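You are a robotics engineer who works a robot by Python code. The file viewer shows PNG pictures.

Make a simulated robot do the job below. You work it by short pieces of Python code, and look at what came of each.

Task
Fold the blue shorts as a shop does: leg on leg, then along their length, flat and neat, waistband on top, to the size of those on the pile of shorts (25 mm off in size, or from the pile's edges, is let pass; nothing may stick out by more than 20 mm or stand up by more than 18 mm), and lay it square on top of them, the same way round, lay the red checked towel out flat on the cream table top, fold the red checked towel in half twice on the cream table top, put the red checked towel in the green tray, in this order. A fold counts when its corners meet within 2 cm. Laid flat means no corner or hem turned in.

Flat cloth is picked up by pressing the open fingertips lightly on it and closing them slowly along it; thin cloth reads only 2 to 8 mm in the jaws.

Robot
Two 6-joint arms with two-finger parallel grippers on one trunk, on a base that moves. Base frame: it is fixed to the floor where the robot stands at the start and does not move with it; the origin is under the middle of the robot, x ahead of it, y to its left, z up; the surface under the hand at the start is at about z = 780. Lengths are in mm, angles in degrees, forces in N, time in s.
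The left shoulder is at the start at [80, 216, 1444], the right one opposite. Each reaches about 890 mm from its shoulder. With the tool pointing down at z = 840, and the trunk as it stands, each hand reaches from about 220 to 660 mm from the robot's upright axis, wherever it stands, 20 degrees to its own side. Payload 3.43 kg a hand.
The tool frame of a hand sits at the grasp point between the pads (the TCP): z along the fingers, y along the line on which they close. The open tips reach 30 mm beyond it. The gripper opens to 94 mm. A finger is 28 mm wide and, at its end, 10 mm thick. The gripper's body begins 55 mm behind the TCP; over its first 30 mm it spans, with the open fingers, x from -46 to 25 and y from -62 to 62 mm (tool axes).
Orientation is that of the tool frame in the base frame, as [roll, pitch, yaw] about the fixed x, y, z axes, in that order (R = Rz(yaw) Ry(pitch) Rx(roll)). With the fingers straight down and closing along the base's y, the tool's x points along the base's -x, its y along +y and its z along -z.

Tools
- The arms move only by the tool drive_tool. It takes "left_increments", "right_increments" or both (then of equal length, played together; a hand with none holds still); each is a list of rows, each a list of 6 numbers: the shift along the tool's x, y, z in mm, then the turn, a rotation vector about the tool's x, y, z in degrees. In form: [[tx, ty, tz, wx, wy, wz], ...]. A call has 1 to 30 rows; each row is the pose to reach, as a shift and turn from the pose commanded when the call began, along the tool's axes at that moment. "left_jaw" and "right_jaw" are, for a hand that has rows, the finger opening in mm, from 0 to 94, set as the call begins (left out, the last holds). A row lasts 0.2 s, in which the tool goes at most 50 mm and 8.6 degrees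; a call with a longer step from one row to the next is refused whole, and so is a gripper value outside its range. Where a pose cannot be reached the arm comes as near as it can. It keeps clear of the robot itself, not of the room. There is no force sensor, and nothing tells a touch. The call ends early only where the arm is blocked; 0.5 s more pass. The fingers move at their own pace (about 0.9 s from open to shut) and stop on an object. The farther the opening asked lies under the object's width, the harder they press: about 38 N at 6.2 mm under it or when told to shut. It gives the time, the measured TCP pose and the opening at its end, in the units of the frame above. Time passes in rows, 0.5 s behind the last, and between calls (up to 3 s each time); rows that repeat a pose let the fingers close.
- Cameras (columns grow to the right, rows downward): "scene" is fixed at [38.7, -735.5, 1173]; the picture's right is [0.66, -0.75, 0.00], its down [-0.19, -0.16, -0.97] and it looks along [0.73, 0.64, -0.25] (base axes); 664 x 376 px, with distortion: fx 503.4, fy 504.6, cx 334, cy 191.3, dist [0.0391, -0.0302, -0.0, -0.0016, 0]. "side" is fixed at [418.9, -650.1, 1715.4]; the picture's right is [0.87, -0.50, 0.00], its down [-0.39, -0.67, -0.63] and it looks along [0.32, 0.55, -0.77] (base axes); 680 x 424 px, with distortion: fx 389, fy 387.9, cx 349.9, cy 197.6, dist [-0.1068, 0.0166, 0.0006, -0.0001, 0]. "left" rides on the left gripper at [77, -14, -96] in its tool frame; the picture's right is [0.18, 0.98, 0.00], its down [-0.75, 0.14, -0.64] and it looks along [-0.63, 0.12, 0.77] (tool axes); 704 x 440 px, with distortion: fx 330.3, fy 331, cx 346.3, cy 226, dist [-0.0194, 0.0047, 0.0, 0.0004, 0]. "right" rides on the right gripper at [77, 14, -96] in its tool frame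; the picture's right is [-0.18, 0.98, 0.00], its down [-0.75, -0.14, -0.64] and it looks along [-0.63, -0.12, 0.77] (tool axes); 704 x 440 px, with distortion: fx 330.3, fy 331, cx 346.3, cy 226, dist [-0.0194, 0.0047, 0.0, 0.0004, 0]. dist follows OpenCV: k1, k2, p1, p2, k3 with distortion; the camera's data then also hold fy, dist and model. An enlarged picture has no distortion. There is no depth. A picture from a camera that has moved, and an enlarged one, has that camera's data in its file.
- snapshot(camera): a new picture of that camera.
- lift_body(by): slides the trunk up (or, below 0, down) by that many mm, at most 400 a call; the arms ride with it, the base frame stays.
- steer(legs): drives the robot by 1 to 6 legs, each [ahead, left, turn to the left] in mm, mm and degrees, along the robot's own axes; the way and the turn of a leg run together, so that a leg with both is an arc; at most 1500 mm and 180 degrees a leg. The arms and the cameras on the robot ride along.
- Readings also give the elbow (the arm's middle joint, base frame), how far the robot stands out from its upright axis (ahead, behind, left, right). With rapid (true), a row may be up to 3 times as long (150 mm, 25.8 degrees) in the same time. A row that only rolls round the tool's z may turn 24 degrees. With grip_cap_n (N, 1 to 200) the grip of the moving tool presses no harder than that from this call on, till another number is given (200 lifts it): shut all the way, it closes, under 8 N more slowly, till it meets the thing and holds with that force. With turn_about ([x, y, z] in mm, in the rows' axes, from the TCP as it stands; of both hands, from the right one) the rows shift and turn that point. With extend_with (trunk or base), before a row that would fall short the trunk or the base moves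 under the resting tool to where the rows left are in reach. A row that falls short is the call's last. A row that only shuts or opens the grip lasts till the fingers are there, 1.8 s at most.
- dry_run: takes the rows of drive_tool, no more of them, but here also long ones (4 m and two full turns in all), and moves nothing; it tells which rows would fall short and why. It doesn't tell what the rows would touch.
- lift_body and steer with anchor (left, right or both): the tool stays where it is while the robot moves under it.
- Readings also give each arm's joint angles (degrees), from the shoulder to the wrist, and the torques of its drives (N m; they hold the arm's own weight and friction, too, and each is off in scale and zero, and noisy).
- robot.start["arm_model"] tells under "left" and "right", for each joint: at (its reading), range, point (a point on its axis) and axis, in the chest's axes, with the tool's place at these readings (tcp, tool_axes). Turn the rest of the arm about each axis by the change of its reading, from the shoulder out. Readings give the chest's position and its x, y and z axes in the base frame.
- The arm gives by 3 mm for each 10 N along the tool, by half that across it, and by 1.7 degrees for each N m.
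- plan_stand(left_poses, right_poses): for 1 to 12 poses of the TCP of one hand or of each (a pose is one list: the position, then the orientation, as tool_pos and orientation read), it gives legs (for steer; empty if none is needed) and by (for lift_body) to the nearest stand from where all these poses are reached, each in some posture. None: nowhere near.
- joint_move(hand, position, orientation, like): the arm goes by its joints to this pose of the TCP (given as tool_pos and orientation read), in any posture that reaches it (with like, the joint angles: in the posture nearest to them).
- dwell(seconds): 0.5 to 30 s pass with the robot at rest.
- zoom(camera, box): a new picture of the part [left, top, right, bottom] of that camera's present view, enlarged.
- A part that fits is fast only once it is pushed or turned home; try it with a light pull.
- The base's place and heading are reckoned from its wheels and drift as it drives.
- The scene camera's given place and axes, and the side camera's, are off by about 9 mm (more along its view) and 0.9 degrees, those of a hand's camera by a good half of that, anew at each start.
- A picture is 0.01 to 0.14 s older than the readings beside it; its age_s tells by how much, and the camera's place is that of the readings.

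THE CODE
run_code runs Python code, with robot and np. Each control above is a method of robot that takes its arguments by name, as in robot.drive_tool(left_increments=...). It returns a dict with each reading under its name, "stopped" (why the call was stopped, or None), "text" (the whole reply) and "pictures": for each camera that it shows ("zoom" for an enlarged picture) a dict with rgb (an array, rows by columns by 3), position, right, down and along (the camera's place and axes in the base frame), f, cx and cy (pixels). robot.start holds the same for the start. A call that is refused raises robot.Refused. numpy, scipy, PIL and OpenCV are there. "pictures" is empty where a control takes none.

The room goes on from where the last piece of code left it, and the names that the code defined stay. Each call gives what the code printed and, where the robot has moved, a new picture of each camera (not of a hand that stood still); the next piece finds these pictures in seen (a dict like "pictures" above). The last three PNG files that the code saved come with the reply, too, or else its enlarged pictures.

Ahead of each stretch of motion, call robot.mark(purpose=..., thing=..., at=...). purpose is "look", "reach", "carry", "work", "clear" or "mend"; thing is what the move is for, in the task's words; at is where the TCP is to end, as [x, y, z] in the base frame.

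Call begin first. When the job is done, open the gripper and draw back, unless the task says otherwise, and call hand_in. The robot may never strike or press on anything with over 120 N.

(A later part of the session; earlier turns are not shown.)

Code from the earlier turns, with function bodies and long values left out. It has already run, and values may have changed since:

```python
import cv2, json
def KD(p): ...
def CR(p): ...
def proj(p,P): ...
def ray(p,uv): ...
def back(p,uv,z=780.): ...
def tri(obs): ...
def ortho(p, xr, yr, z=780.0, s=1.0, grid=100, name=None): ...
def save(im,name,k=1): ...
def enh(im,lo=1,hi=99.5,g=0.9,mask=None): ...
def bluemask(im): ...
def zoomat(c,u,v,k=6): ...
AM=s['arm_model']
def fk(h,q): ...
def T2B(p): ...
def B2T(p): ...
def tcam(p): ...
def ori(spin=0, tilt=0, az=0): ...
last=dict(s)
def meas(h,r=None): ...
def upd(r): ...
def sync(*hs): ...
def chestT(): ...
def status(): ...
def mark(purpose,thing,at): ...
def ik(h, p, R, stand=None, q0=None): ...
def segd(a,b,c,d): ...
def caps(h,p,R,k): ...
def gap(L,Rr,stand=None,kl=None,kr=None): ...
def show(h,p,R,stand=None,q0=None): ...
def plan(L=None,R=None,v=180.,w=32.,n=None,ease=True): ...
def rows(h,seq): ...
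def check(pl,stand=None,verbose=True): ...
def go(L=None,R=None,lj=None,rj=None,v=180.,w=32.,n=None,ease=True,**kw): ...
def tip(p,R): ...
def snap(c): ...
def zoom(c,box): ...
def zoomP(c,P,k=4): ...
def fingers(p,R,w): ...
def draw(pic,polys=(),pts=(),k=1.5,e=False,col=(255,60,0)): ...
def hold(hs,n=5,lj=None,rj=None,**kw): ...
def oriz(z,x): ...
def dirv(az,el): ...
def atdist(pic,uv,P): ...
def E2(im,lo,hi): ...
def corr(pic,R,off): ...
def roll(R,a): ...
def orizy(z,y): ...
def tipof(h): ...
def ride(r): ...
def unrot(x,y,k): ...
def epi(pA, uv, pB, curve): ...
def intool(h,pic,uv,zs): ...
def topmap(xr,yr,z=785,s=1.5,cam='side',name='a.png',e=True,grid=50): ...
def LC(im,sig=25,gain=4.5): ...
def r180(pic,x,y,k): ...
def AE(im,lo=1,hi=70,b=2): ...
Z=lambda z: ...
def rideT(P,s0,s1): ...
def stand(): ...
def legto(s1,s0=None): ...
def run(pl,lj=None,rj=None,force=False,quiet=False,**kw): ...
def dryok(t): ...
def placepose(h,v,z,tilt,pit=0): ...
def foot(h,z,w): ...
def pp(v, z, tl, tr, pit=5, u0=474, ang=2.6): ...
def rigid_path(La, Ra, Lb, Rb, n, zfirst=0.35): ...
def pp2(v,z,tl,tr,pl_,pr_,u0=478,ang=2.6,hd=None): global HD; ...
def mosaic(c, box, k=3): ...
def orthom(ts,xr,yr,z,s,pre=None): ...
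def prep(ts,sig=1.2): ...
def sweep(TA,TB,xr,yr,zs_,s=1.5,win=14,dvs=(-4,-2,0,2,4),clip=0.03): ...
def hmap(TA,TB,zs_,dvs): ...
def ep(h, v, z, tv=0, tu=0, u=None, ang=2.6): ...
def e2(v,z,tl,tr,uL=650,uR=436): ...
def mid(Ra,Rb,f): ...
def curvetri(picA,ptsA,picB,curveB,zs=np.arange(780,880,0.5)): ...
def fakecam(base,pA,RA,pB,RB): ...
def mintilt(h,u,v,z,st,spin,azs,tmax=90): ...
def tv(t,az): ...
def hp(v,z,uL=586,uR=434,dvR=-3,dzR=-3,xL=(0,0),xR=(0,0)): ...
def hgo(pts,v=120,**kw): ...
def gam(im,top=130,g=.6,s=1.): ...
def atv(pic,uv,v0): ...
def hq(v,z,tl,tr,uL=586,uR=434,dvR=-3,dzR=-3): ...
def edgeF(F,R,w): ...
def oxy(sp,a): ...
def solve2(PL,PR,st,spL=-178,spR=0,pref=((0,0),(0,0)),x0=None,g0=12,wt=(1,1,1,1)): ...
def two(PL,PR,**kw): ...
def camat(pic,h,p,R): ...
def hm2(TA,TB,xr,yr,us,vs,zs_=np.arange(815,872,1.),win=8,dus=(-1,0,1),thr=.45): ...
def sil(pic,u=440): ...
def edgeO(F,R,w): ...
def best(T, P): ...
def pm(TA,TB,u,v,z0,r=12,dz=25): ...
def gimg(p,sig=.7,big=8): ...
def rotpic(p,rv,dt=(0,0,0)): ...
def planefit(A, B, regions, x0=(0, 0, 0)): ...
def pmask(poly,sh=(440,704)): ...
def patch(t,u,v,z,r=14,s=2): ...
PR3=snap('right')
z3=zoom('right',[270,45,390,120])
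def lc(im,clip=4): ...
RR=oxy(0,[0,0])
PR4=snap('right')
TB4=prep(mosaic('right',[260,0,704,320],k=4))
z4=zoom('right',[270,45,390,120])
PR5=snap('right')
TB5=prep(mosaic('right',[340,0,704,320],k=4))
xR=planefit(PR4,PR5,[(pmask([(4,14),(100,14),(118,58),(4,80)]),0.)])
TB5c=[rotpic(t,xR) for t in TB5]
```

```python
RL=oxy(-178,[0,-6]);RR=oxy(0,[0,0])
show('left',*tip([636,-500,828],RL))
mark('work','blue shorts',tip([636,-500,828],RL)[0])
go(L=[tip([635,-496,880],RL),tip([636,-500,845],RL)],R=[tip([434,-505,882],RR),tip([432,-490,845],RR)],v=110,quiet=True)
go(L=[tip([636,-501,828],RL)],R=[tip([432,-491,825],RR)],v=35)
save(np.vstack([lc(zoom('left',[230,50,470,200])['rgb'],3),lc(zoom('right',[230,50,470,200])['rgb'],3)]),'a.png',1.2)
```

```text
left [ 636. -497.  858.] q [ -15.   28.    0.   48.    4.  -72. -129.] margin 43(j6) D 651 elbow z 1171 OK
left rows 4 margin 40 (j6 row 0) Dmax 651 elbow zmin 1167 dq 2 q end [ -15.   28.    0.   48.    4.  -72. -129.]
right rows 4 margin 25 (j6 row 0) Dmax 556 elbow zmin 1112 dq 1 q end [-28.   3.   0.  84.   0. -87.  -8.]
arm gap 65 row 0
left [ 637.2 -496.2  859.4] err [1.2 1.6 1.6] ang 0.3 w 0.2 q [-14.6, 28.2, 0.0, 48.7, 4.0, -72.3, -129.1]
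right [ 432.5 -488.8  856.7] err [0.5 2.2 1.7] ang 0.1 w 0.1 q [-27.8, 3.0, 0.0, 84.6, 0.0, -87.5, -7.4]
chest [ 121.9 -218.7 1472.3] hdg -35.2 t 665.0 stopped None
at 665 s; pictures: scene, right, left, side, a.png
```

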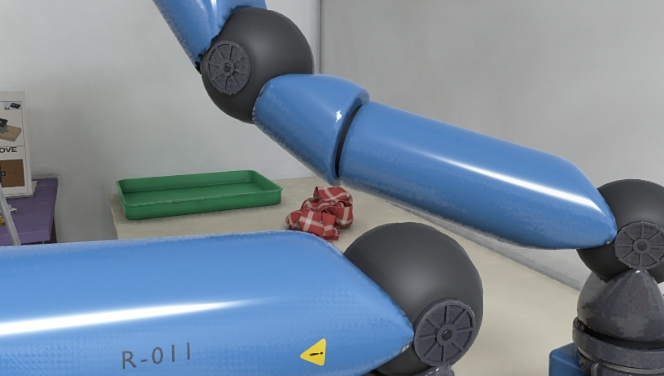

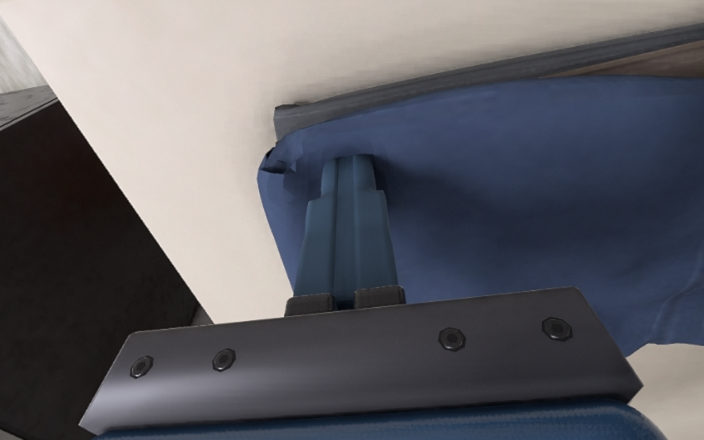

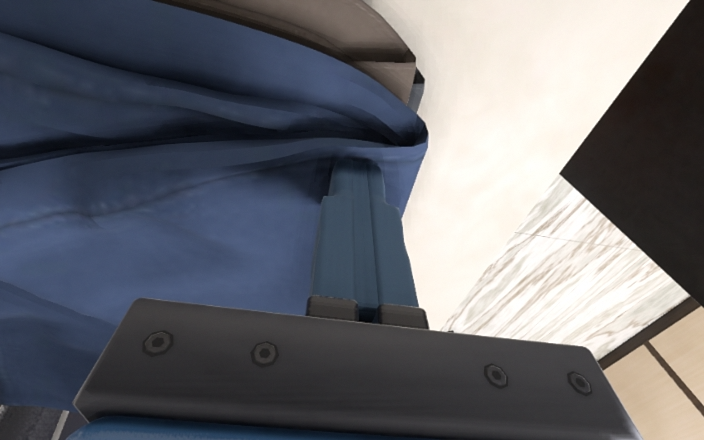

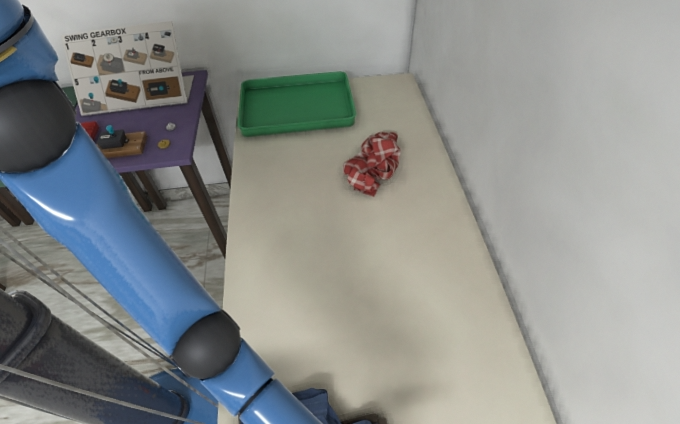

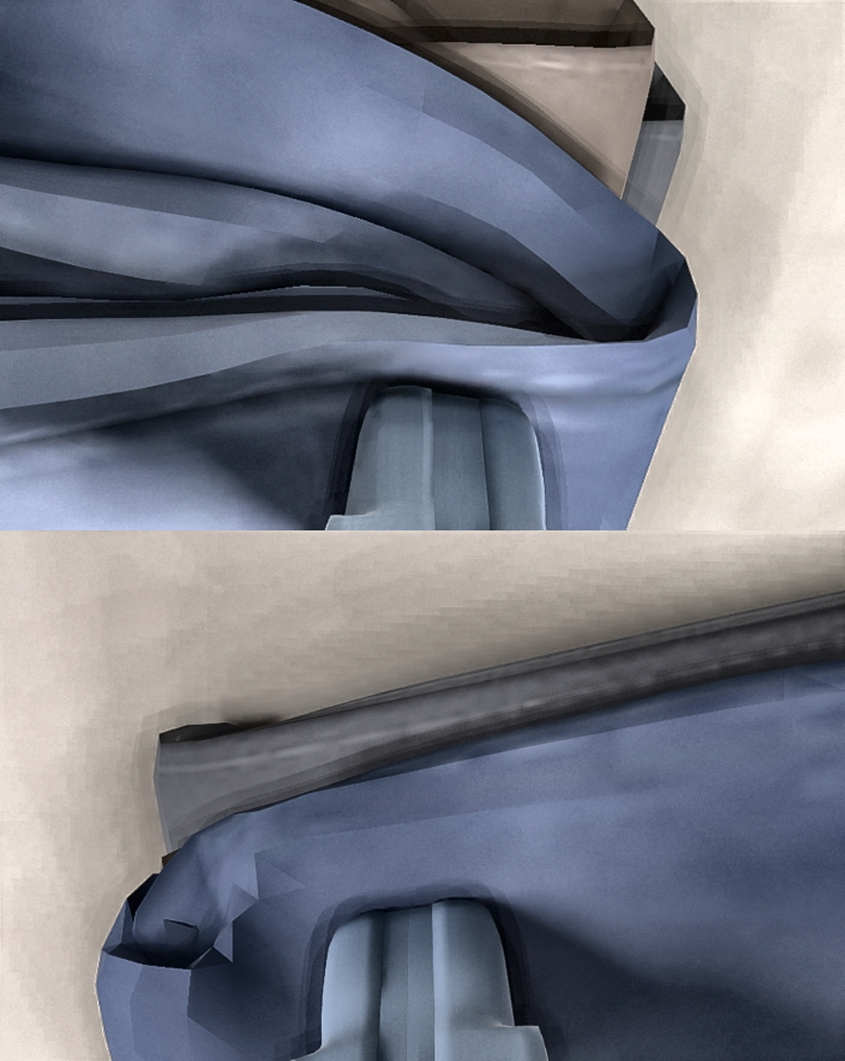

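```python
RL0=oxy(-178,[0,0])
mark('clear','blue shorts',tip([632,-420,925],RL0)[0])
go(L=[tip([636,-501,868],RL),tip([632,-490,925],RL0)],R=[tip([432,-491,868],RR),tip([435,-500,920],RR)],v=110,quiet=True)
PR6=snap('right');TB6=prep(mosaic('right',[270,0,704,320],k=4));PL7=snap('left');TL4=prep(mosaic('left',[0,0,460,330],k=4))
go(L=[tip([632,-420,925],RL0)],R=[tip([435,-435,920],RR)],v=150,quiet=True)
PR7=snap('right');TB7=prep(mosaic('right',[170,0,704,320],k=4));PL8=snap('left');TL5=prep(mosaic('left',[40,0,540,330],k=4))
xR=planefit(PR6,PR7,[(pmask([(4,14),(70,14),(85,58),(4,80)]),0.)])
TB7c=[rotpic(t,xR) for t in TB7]
vs=list(range(-260,-531,-18))
hm2(TB6,TB7c,(395,700),(-545,-215),[412,420,430,440,460,480,500,520,550,580,610],vs,dus=(-1,0,1))
hm2(TL4,TL5,(395,700),(-545,-215),[425,440,460,480,500,520,550,570,585,600,615,630,645,660],vs)
save(np.hstack([ortho(PR7,(380,720),(-560,-190),z=825,s=2,grid=50),ortho(PL8,(380,720),(-560,-190),z=825,s=2,grid=50)]),'a.png')
```

```text
turn [-0.1  0.2  0.3] [0.8] [0.9]
[0.19, 0.172, 0.164]
       -260    -278    -296    -314    -332    -350    -368    -386    -404    -422    -440    -458    -476    -494    -512    -530
412       .       .       .       . 842(56)       .       .       .       .       .       .       .       .       .       .       .
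420       .       .       .       . 837(67)       .       .       .       .       .       .       . 839(58)       .       .       .
430       .       . 831(61)       . 837(62)       .       .       .       . 833(53)       .       . 839(56) 840(46)       . 831(86)
440       . 827(72) 828(66)       .       .       .       .       .       .       .       .       . 838(63) 839(49)       . 827(92)
460       .       . 828(77)       .       .       .       . 833(53)       .       .       .       .       .       .       . 824(87)
480       . 832(50) 825(81)       .       .       .       .       .       .       .       .       .       . 821(56)       . 829(93)
500 828(67)       . 824(87) 824(54)       .       .       .       .       .       .       .       . 867(51)       .       .       .
520 827(65)       . 822(74) 826(46)       .       .       .       .       .       .       .       .       .       .       .       .
550       .       . 828(47) 829(55)       .       . 833(45) 815(66)       .       .       .       .       .       .       .       .
580 827(88) 829(72) 826(83) 844(55) 826(76) 837(53) 871(57) 871(45) 822(49)       .       .       .       .       .       .       .
610 826(58)       .       .       . 833(45) 815(52)       . 847(46)       .       .       .       . 858(47)       .       .       .
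[0.274, 0.323, 0.371]
       -260    -278    -296    -314    -332    -350    -368    -386    -404    -422    -440    -458    -476    -494    -512    -530
425       .       . 830(87) 831(85) 835(84) 834(56) 837(51) 841(92) 841(89) 847(71)       .       .       .       .       .       .
440       . 832(78) 831(87) 829(78) 834(81) 836(73) 840(62) 853(77) 857(82) 855(52)       .       .       .       .       .       .
460 828(65) 832(76) 826(91) 826(86) 828(73) 835(65) 836(70) 834(70) 871(82) 836(61)       .       .       .       .       .       .
480 829(93) 829(87) 826(84) 825(90) 827(72) 830(81) 834(59) 834(77) 831(55)       .       .       .       .       .       .       .
500       . 829(67) 826(79) 825(86) 828(71) 831(74) 851(57) 835(55) 833(71)       .       .       .       .       .       .       .
520       . 835(53) 835(74) 832(72) 832(49) 830(77) 834(61) 838(79) 840(86)       .       .       .       .       .       .       .
550       . 831(69) 829(89) 829(95) 831(70) 840(85) 847(91) 842(83) 834(59)       .       .       .       .       .       .       .
570       . 815(68) 834(84) 831(88) 834(66) 843(87) 853(70) 834(74) 832(74)       .       .       . 832(62)       .       .       .
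585 815(81) 825(94) 836(96) 831(77) 837(72) 844(80) 836(75) 833(74) 831(70)       .       . 834(69) 832(76) 832(55)       . 829(95)
600       .       . 841(95) 818(88) 820(86) 841(85) 840(88) 837(84) 841(56) 832(67) 840(63) 834(75) 831(79) 833(69) 837(55) 827(89)
615       .       .       . 871(59)       . 832(80) 833(73) 839(83) 844(84) 842(73) 838(79) 834(83) 832(73) 834(70)       . 827(91)
630       .       .       .       .       . 815(49) 829(88) 831(83) 843(68) 844(88) 837(81) 835(87) 836(87) 837(79) 834(60) 828(92)
645       .       .       .       .       . 824(93) 827(86) 829(87) 835(88) 825(93) 824(81) 841(84) 840(78) 838(82) 838(82) 829(80)
660       .       .       .       .       .       . 827(81)       . 820(93) 823(95) 824(95) 822(87) 821(86) 825(92) 828(83) 830(64)
at 668 s; pictures: scene, right, left, side, a.png
```

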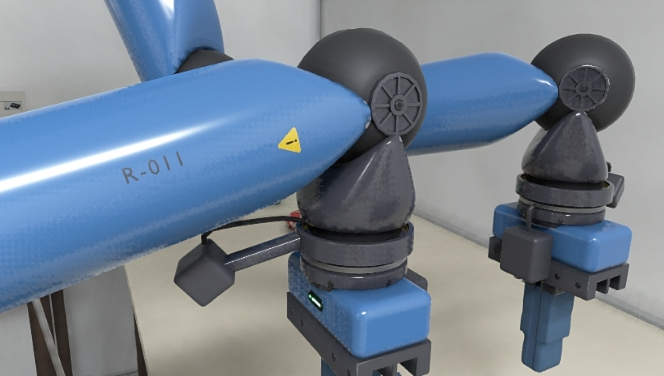

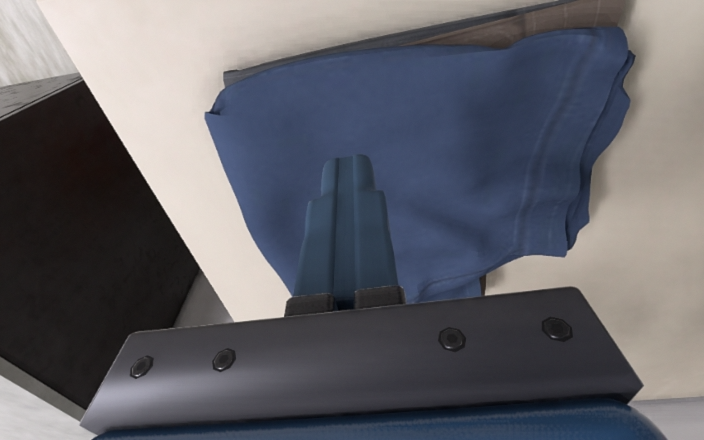

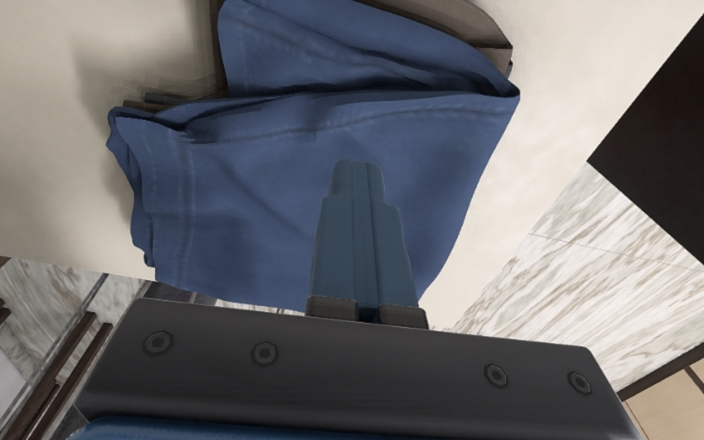

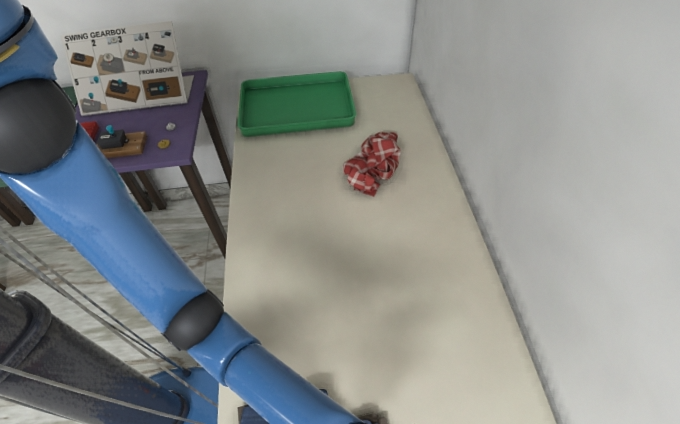

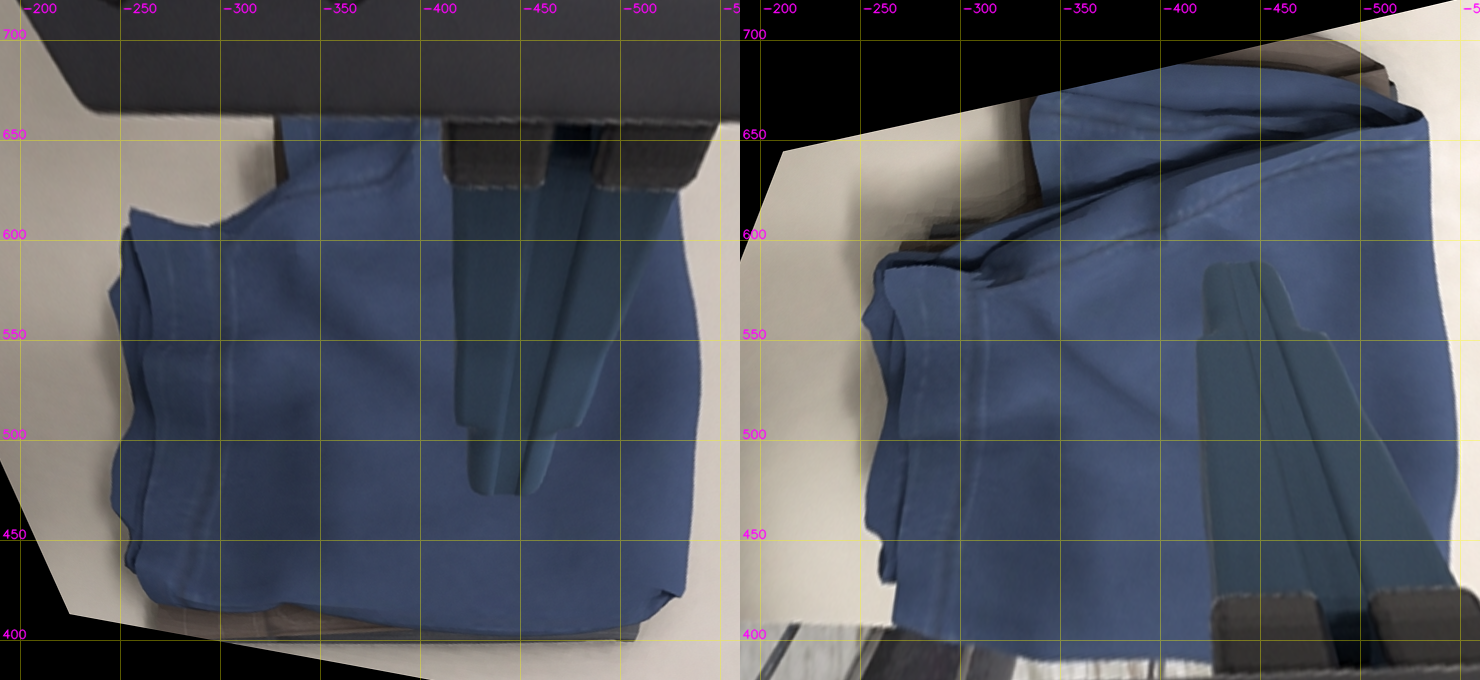

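```python
zs=zoom('side',[318,120,426,204]); save(zs['rgb'],'a.png',1.6)
topmap((680,1020),(260,660),z=800,s=3,name='b.png',e=False,grid=50)
print(stand())
```

```text
(np.float64(122.11245963758918), np.float64(-219.2185147318952), np.float64(1472.2), np.float64(-35.230005831251916))
at 668 s; pictures: a.png, b.png
```

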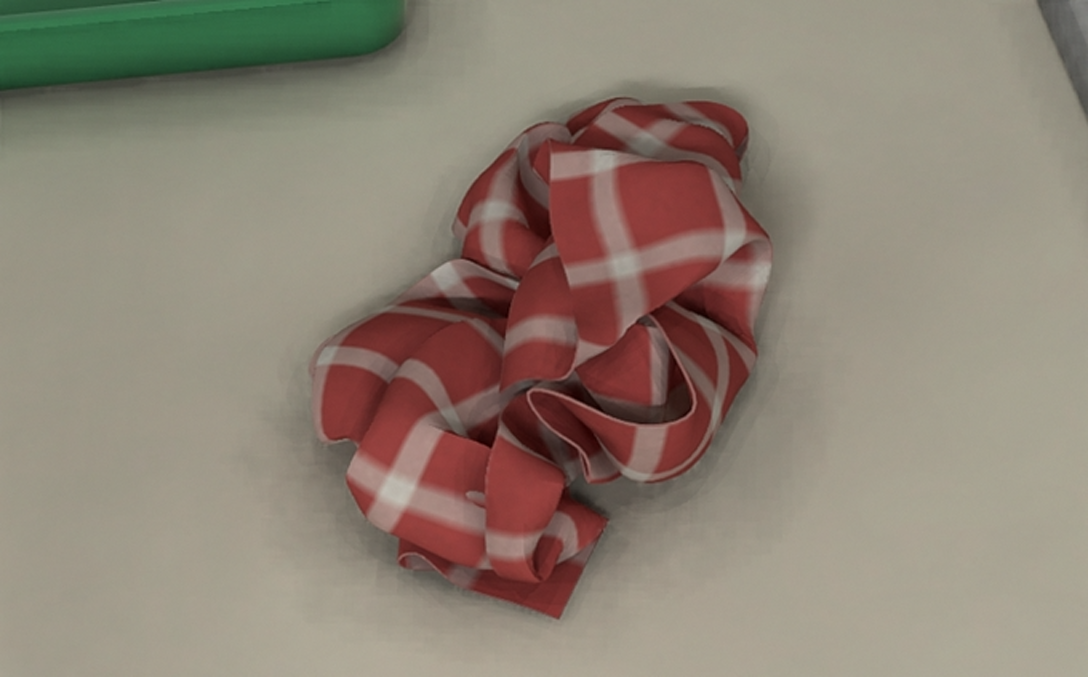

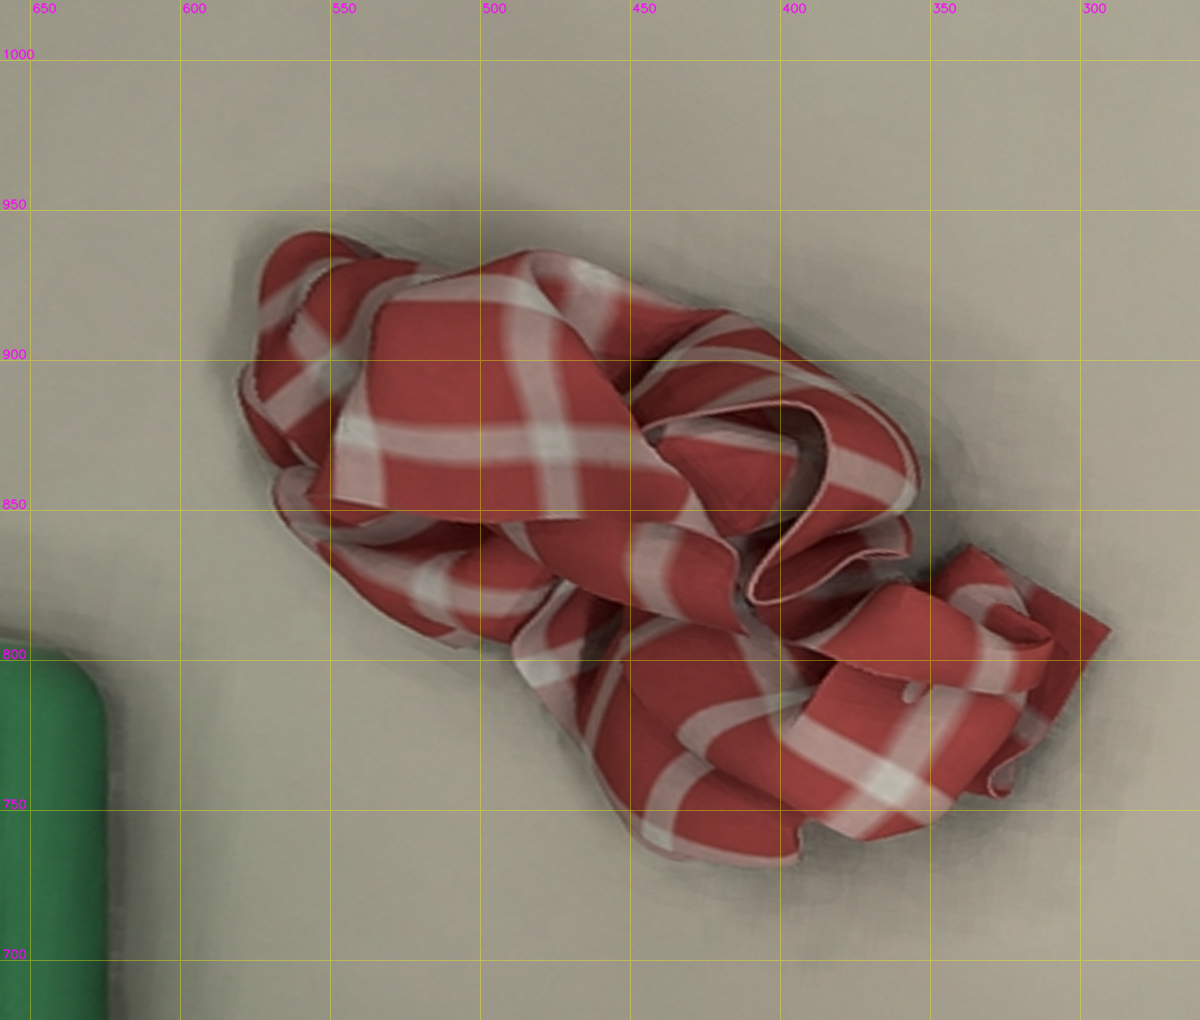

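```python
print([ (k,v) for k,v in last.items() if k not in('pictures','text')])
print(last['text'][-900:])
for st in [(130,200,1400,15),(150,210,1380,20),(150,210,1340,20),(170,200,1380,20)]:
    print(st)
    show('left',*tip([845,535,840],oxy(0,[15,0])),st,[0,20,0,70,0,-90,0]);show('right',*tip([797,315,779],oxy(0,[10,10])),st,[0,20,0,70,0,-90,0])
print(AM['left']['range'])
```

```text
[('stopped', None), ('time', 668.0), ('left_tool_pos', [429.5, -625.4, 955.1]), ('left_orientation', [-179.9, -0.2, -19.9]), ('left_width', 0.2), ('left_joint angles', [-10.6, 17.0, 0.0, 84.1, -0.2, -101.1, -132.1]), ('left_joint torques', [0.32, 19.24, 0.59, 9.51, -0.19, 0.42, 0.04]), ('left_elbow', [309.9, -328.9, 1134.7]), ('right_tool_pos', [239.1, -564.0, 950.6]), ('right_orientation', [180.0, -0.1, 158.0]), ('right_width', 0.1), ('right_joint angles', [-36.5, 2.7, 0.0, 101.8, 0.0, -104.5, 1.3]), ('right_joint torques', [0.1, 10.19, 0.91, 7.01, 0.04, -0.09, 0.12]), ('right_elbow', [-60.2, -451.5, 1113.1]), ('trunk travel left (down, up)', [-804.0, 36.0]), ('robot x, y, heading', [31.1, -247.9, -57.4]), ('stands out', [609.0, 402.0, 378.0, 355.0]), ('chest position', [31.1, -249.0, 1472.2]), ('chest axes', [[0.5413, -0.8409, -0.0003], [0.8409, 0.5413, 0.0001], [0.0001, -0.0003, 1.0]]), ('arm_model', {'left': {'at': [-5.86, 28.92, 0.0, 82.96, 0.02, -111.87, 5.96], 'range': [[-107.0, 107.0], [-66.0, 124.0], [0.0, 0.0], [2.0, 147.0], [-164.0, 164.0], [-115.0, 115.0], [-172.0, 172.0]], 'point': [[79.6, 215.7, 102.1], [79.6, 215.7, 0.2], [131.9, 210.3, -94.9], [286.3, 194.5, -299.1], [393.8, 183.4, -295.5], [593.1, 163.0, -215.0], [593.2, 162.9, -285.0]], 'axis': [[-0.0003, 0.0, 1.0], [-0.1021, -0.9948, 0.0], [0.0, 0.0, 0.0], [-0.1021, -0.9948, 0.0], [-0.923, 0.0948, -0.373], [-0.1023,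 -0.9948, 0.0003], [-0.0004, 0.0004, 1.0]], 'slides': [False, False, False, False, False, False, False], 'tcp': [593.2, 162.9, -420.0], 'tool_axes': [[-1.0, -0.0016, -0.0004], [-0.0016, 1.0, -0.0004], [0.0004, -0.0004, -1.0]]}, 'right': {'at': [17.5, 25.13, 0.0, 89.19, 0.0, -114.32, -17.5], 'range': [[-107.0, 107.0], [-66.0, 124.0], [0.0, 0.0], [2.0, 147.0], [-164.0, 164.0], [-115.0, 115.0], [-172.0, 172.0]], 'point': [[79.6, -215.6, 102.1], [79.6, -215.6, 0.2], [123.7, -229.5, -98.2], [258.4, -271.9, -312.1], [361.3, -304.4, -304.0], [548.9, -363.5, -215.0], [549.0, -363.5, -285.0]], 'axis': [[0.0003, 0.0, -1.0], [-0.3007, -0.9537, 0.0], [0.0, 0.0, 0.0], [-0.3007, -0.9537, 0.0], [0.869, -0.274, 0.4121], [-0.3007, -0.9537, 0.0], [0.0003, -0.0001, -1.0]], 'slides': [False, False, False, False, False, False, False], 'tcp': [549.0, -363.5, -420.0], 'tool_axes': [[-1.0, 0.0001, -0.0003], [0.0001, 1.0, -0.0001], [0.0003, -0.0001, -1.0]]}}), ("right joints allow a turn about the tool's z of", [170.0, -170.0]), ("left joints allow a turn about the tool's z of", [40.0, -300.0]), ('right hand out of reach, approached as far as the arm can', "row 5 (row 5: the arm would meet the robot's body; short by 12.0 mm and 3.0 degrees)")]
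l_pos: [429.5, -625.4, 955.1]
left_orientation: [-179.9, -0.2, -19.9]
left_width: 0.2
left_joint angles: [-10.6, 17.0, 0.0, 84.1, -0.2, -101.1, -132.1]
left_joint torques: [0.32, 19.24, 0.59, 9.51, -0.19, 0.42, 0.04]
left_elbow: [309.9, -328.9, 1134.7]
right_tool_pos: [239.1, -564.0, 950.6]
right_orientation: [180.0, -0.1, 158.0]
right_width: 0.1
right_joint angles: [-36.5, 2.7, 0.0, 101.8, 0.0, -104.5, 1.3]
right_joint torques: [0.1, 10.19, 0.91, 7.01, 0.04, -0.09, 0.12]
right_elbow: [-60.2, -451.5, 1113.1]
left joints allow a turn about the tool's z of: [40.0, -300.0]
right joints allow a turn about the tool's z of: [170.0, -170.0]
trunk travel left (down, up): [-804.0, 36.0]
robot x, y, heading: [31.1, -247.9, -57.4]
stands out: [609.0, 402.0, 378.0, 355.0]
chest position: [31.1, -249.0, 1472.2]
chest axes: [[0.5413, -0.8409, -0.0003], [0.8409, 0.5413, 0.0001], [0.0001, -0.0003, 1.0]]
(130, 200, 1400, 15)
left [837. 535. 869.] q [ -5.  52.   0.  23.   3. -60. -11.] margin 21(j4) D 723 elbow z 1204 NO
right [792. 310. 808.] q [-13.  44.   0.  23.   5. -54.  25.] margin 21(j4) D 683 elbow z 1165 NO
(150, 210, 1380, 20)
left [837. 535. 869.] q [-11.  53.   0.  23.   2. -62.  -9.] margin 21(j4) D 713 elbow z 1192 NO
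right [792. 310. 808.] q [ -8.  28.   0.  55.   4. -70.  27.] margin 45(j6) D 638 elbow z 1079 OK
(150, 210, 1340, 20)
left [837. 535. 869.] q [-11.  56.   0.  23.   2. -65.  -9.] margin 21(j4) D 696 elbow z 1168 NO
right [792. 310. 808.] q [ -8.  27.   0.  65.   4. -78.  27.] margin 37(j6) D 615 elbow z 1035 OK
(170, 200, 1380, 20)
left [837. 535. 869.] q [-10.  52.   0.  23.   3. -61. -11.] margin 21(j4) D 696 elbow z 1188 NO
right [792. 310. 808.] q [-10.  26.   0.  60.   4. -72.  29.] margin 43(j6) D 627 elbow z 1070 OK
[[-107.0, 107.0], [-66.0, 124.0], [0.0, 0.0], [2.0, 147.0], [-164.0, 164.0], [-115.0, 115.0], [-172.0, 172.0]]
at 668 s; pictures: none, as the robot has not moved
```

```python
s1=(135,-10,1472,-8);s2=(165,200,1472,16)
legs=[legto(s1),legto(s2,s1)];print(legs)
mark('reach','red checked towel',[680,400,955])
r=ride(robot.steer(legs=legs));sync();status();print(tipof('left'),tipof('right'))
zs=zoom('scene',[270,170,380,245]); save(zs['rgb'],'a.png',1.6)
topmap((380,760),(-380,-180),z=825,s=3,name='b.png',e=False,grid=50)
```

```text
[[-65.7, 201.1, 27.2], [44.9, 208.9, 24.0]]
left [639.9 470.9 955. ] err [0. 0. 0.] ang 0.0 w 0.2 q [-10.6, 17.0, 0.0, 84.0, -0.2, -101.0, -132.1]
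right [526.7 308.  951. ] err [0. 0. 0.] ang 0.0 w 0.1 q [-36.4, 2.7, 0.0, 101.8, 0.1, -104.5, 1.2]
chest [ 163.5  200.5 1472.2] hdg 15.9 t 671.8 stopped None
[639.8 471.  925. ] [526.6 308.  921. ]
at 672 s; pictures: scene, right, left, side, a.png, b.png
```

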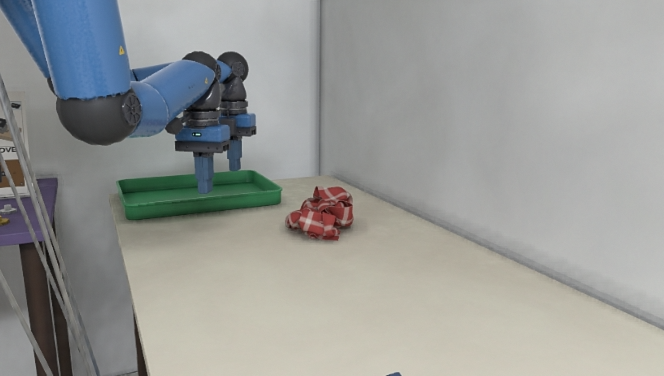

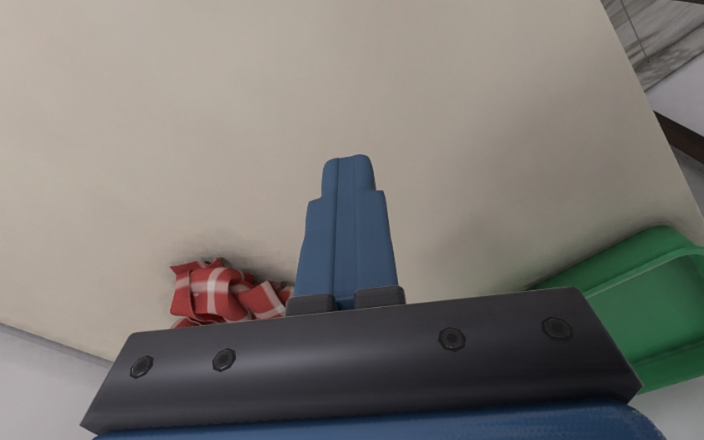

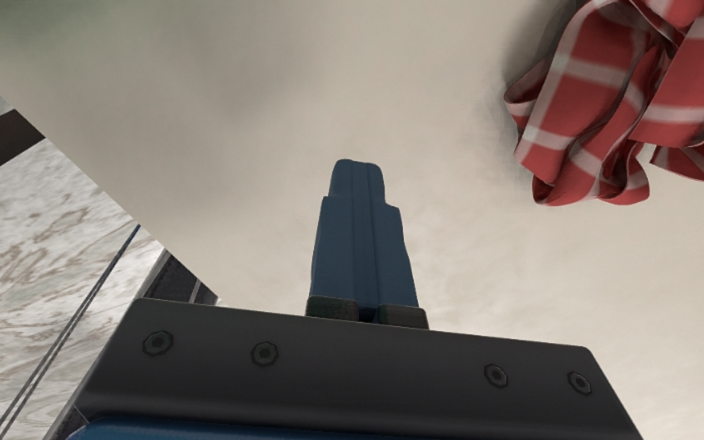

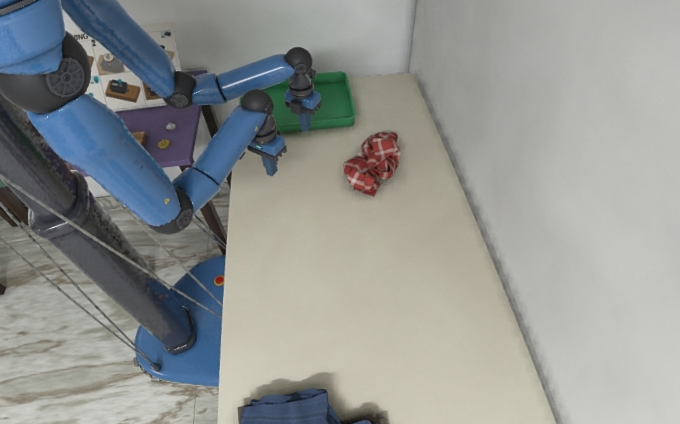

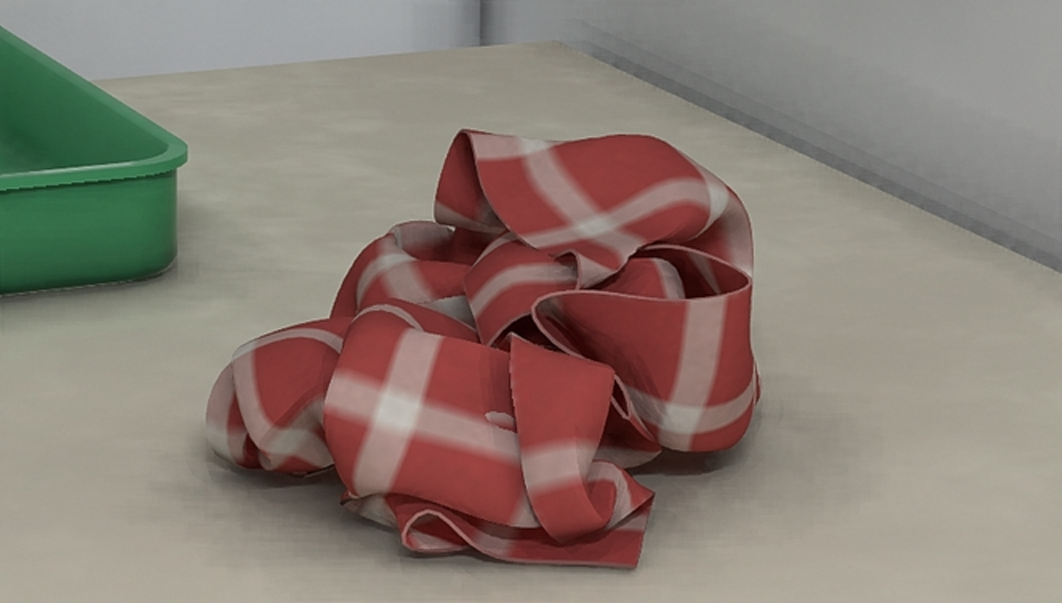

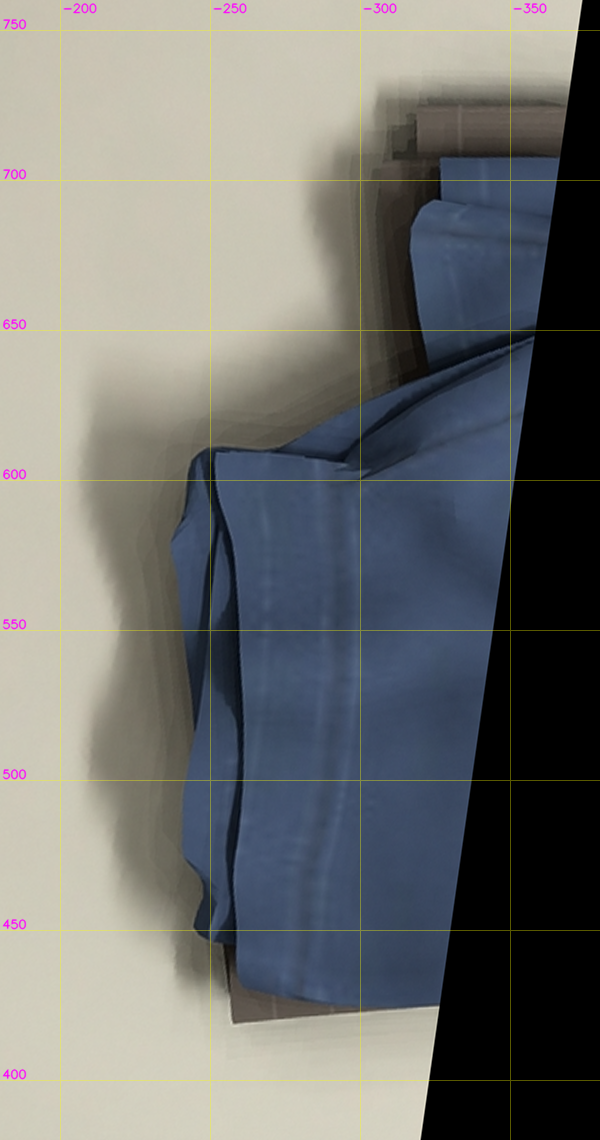

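```python
p_sc=zs;p_sd=zoom('side',[318,120,426,204])
C1=tri([(p_sc,(637/1.6,567/1.6)),(p_sd,(558/1.6,617/1.6))]) if False else None
for z in (780,790): print(back(p_sc,(637/1.6,567/1.6),z),back(p_sd,(558/1.6,617/1.6),z))
st=(163.5,200.5,1402,15.9)
RR=oxy(25,[4,2]);RL=oxy(-40,[10,-15])
show('right',*tip([770,285,880],RR),st);show('left',*tip([600,520,930],RL),st)
```

```text
[807.2 298.7 780. ] [814.7 306.3 780. ]
[794.5 274.1 790. ] [812.7 298.3 790. ]
right [768. 284. 910.] q [-14.  28.   0.  71.  -0. -95.   5.] margin 20(j6) D 598 elbow z 1101 OK
left [595. 528. 959.] q [   6.   11.    0.  104.   19. -110.  -54.] margin 5(j6) D 478 elbow z 1053 OK
at 672 s; pictures: 1501_zoom.png
```

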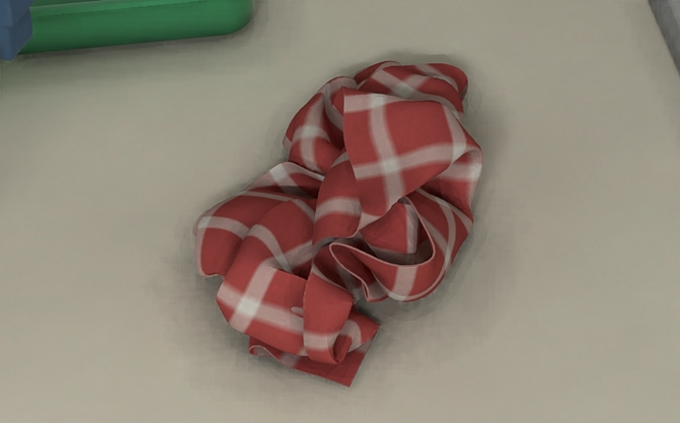

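```python
RR=oxy(25,[8,4]);RL=oxy(-40,[16,-15])
mark('reach','red checked towel',tip([775,275,880],RR)[0])
go(R=[tip([775,275,950],RR)],L=[tip([610,520,1000],RL)],rj=40,lj=40,v=200,w=38)
ride(robot.lift_body(by=-70));sync();status()
pr=snap('right');uv=proj(pr,np.array([803,305,780.]));print(uv)
save(zoomat('right',uv[0]+30,uv[1]+20,2.5)['rgb'],'a.png',1.5)
ortho(pr,(720,900),(240,420),z=780,s=5,grid=20,name='b.png');
```

```text
left rows 13 margin 9 (j6 row 7) Dmax 554 elbow zmin 1119 dq 7 q end [   7.    9.    0.  106.   20. -104.  -56.]
right rows 13 margin 11 (j6 row 0) Dmax 583 elbow zmin 1113 dq 3 q end [-13.  25.   0.  76.  -0. -92.   4.]
arm gap 56 row 0
left [ 602.6  525.  1029.2] err [ 0.8 -2.7  1.4] ang 0.3 w 40.1 q [6.8, 8.6, 0.0, 106.0, 20.6, -104.4, -55.5]
right [771.1 269.3 979.4] err [ 0.3 -3.7 -0.2] ang 0.2 w 39.7 q [-13.0, 25.0, 0.0, 75.7, -0.3, -91.8, 3.8]
chest [ 164.6  196.2 1471.8] hdg 15.9 t 675.0 stopped None
left [603.2 525.3 959.3] err [0. 0. 0.] ang 0.0 w 40.1 q [6.8, 8.6, 0.0, 105.9, 20.6, -104.3, -55.7]
right [771.9 270.  911. ] err [0. 0. 0.] ang 0.0 w 39.7 q [-13.0, 25.0, 0.0, 75.5, -0.4, -91.6, 3.7]
chest [ 163.1  197.7 1404.7] hdg 15.9 t 676.4 stopped None
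[376.9 122.3]
at 676 s; pictures: scene, right, left, side, a.png, b.png
```

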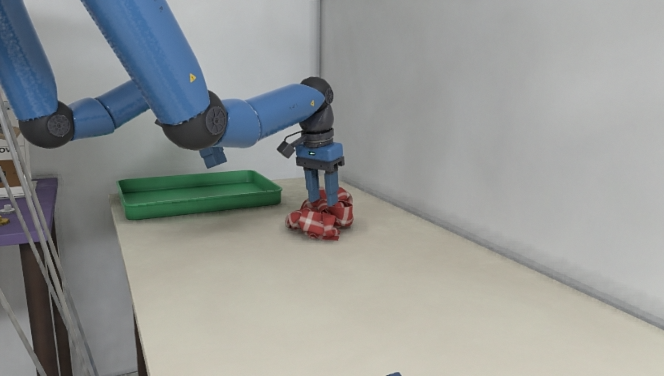

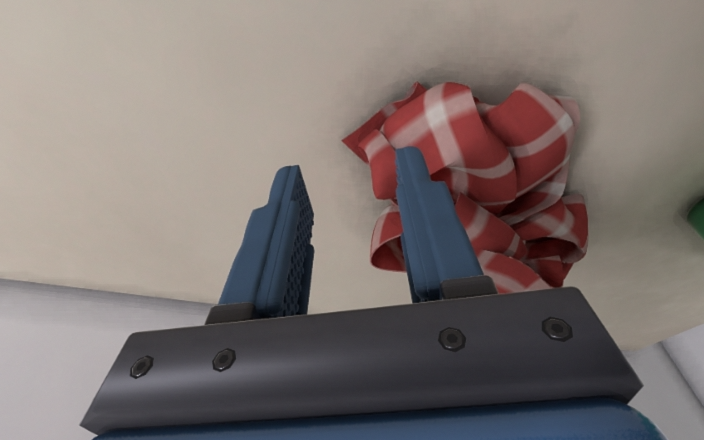

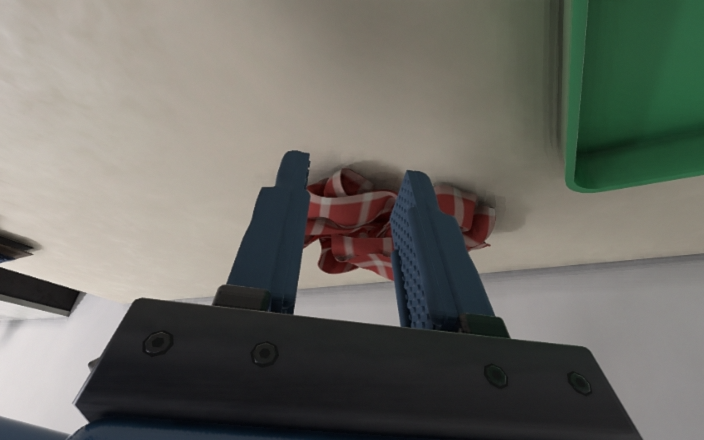

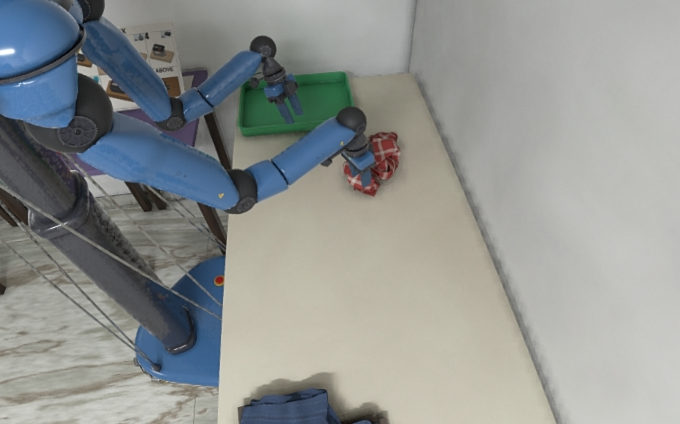

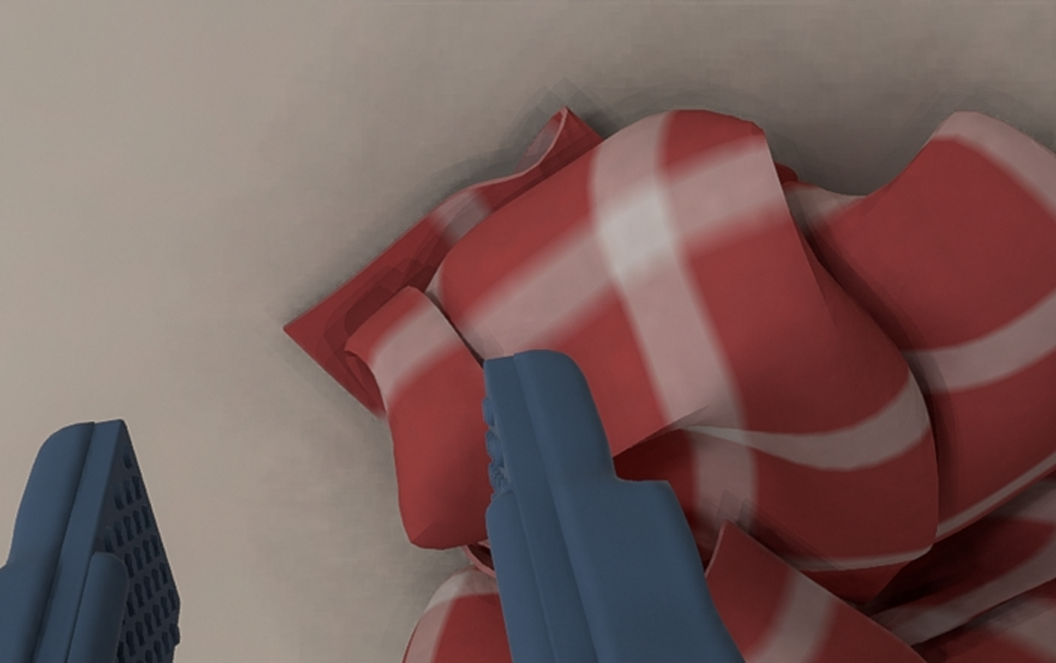

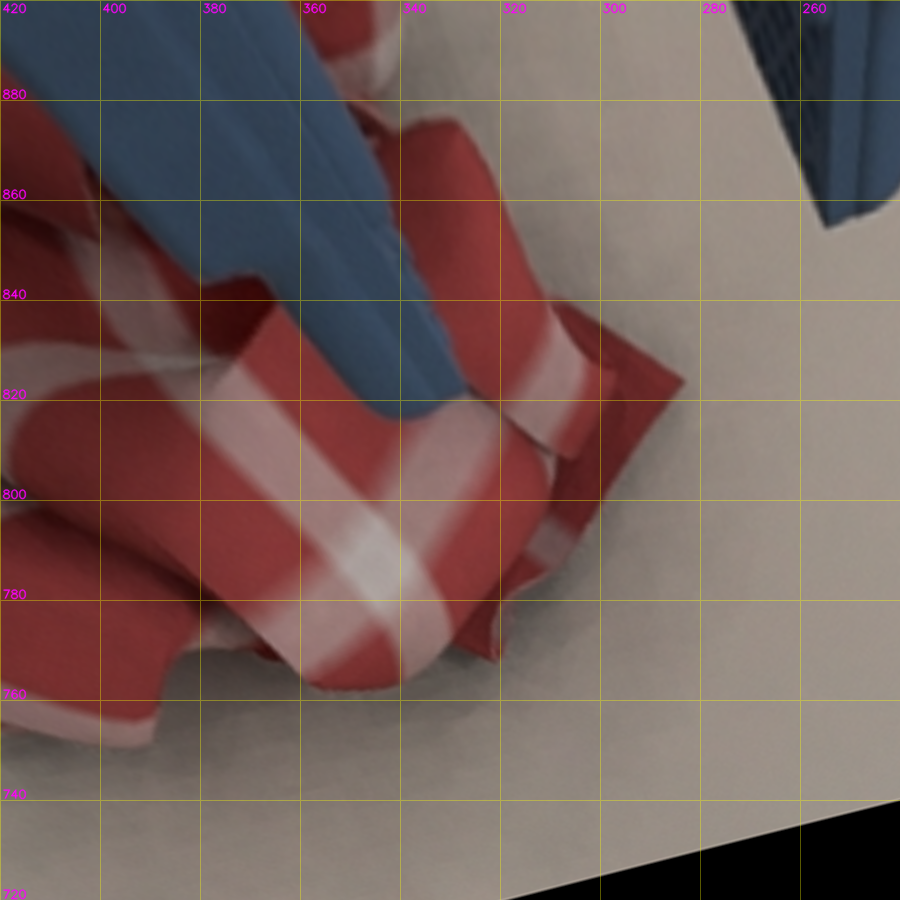

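```python
ims=[]
for c in('side','scene'):
    row=[]
    for h in('left','right'):
        p,R=meas(h);zz=zoomP(c,p+20*R[:,2],6)
        im=draw(zz,fingers(p,R,last[h+'_width']),k=1);row.append(cv2.resize(im,(680,int(680*im.shape[0]/im.shape[1]))))
    ims.append(np.hstack(row))
save(np.vstack(ims),'a.png')
```

```text
at 676 s; pictures: a.png
```

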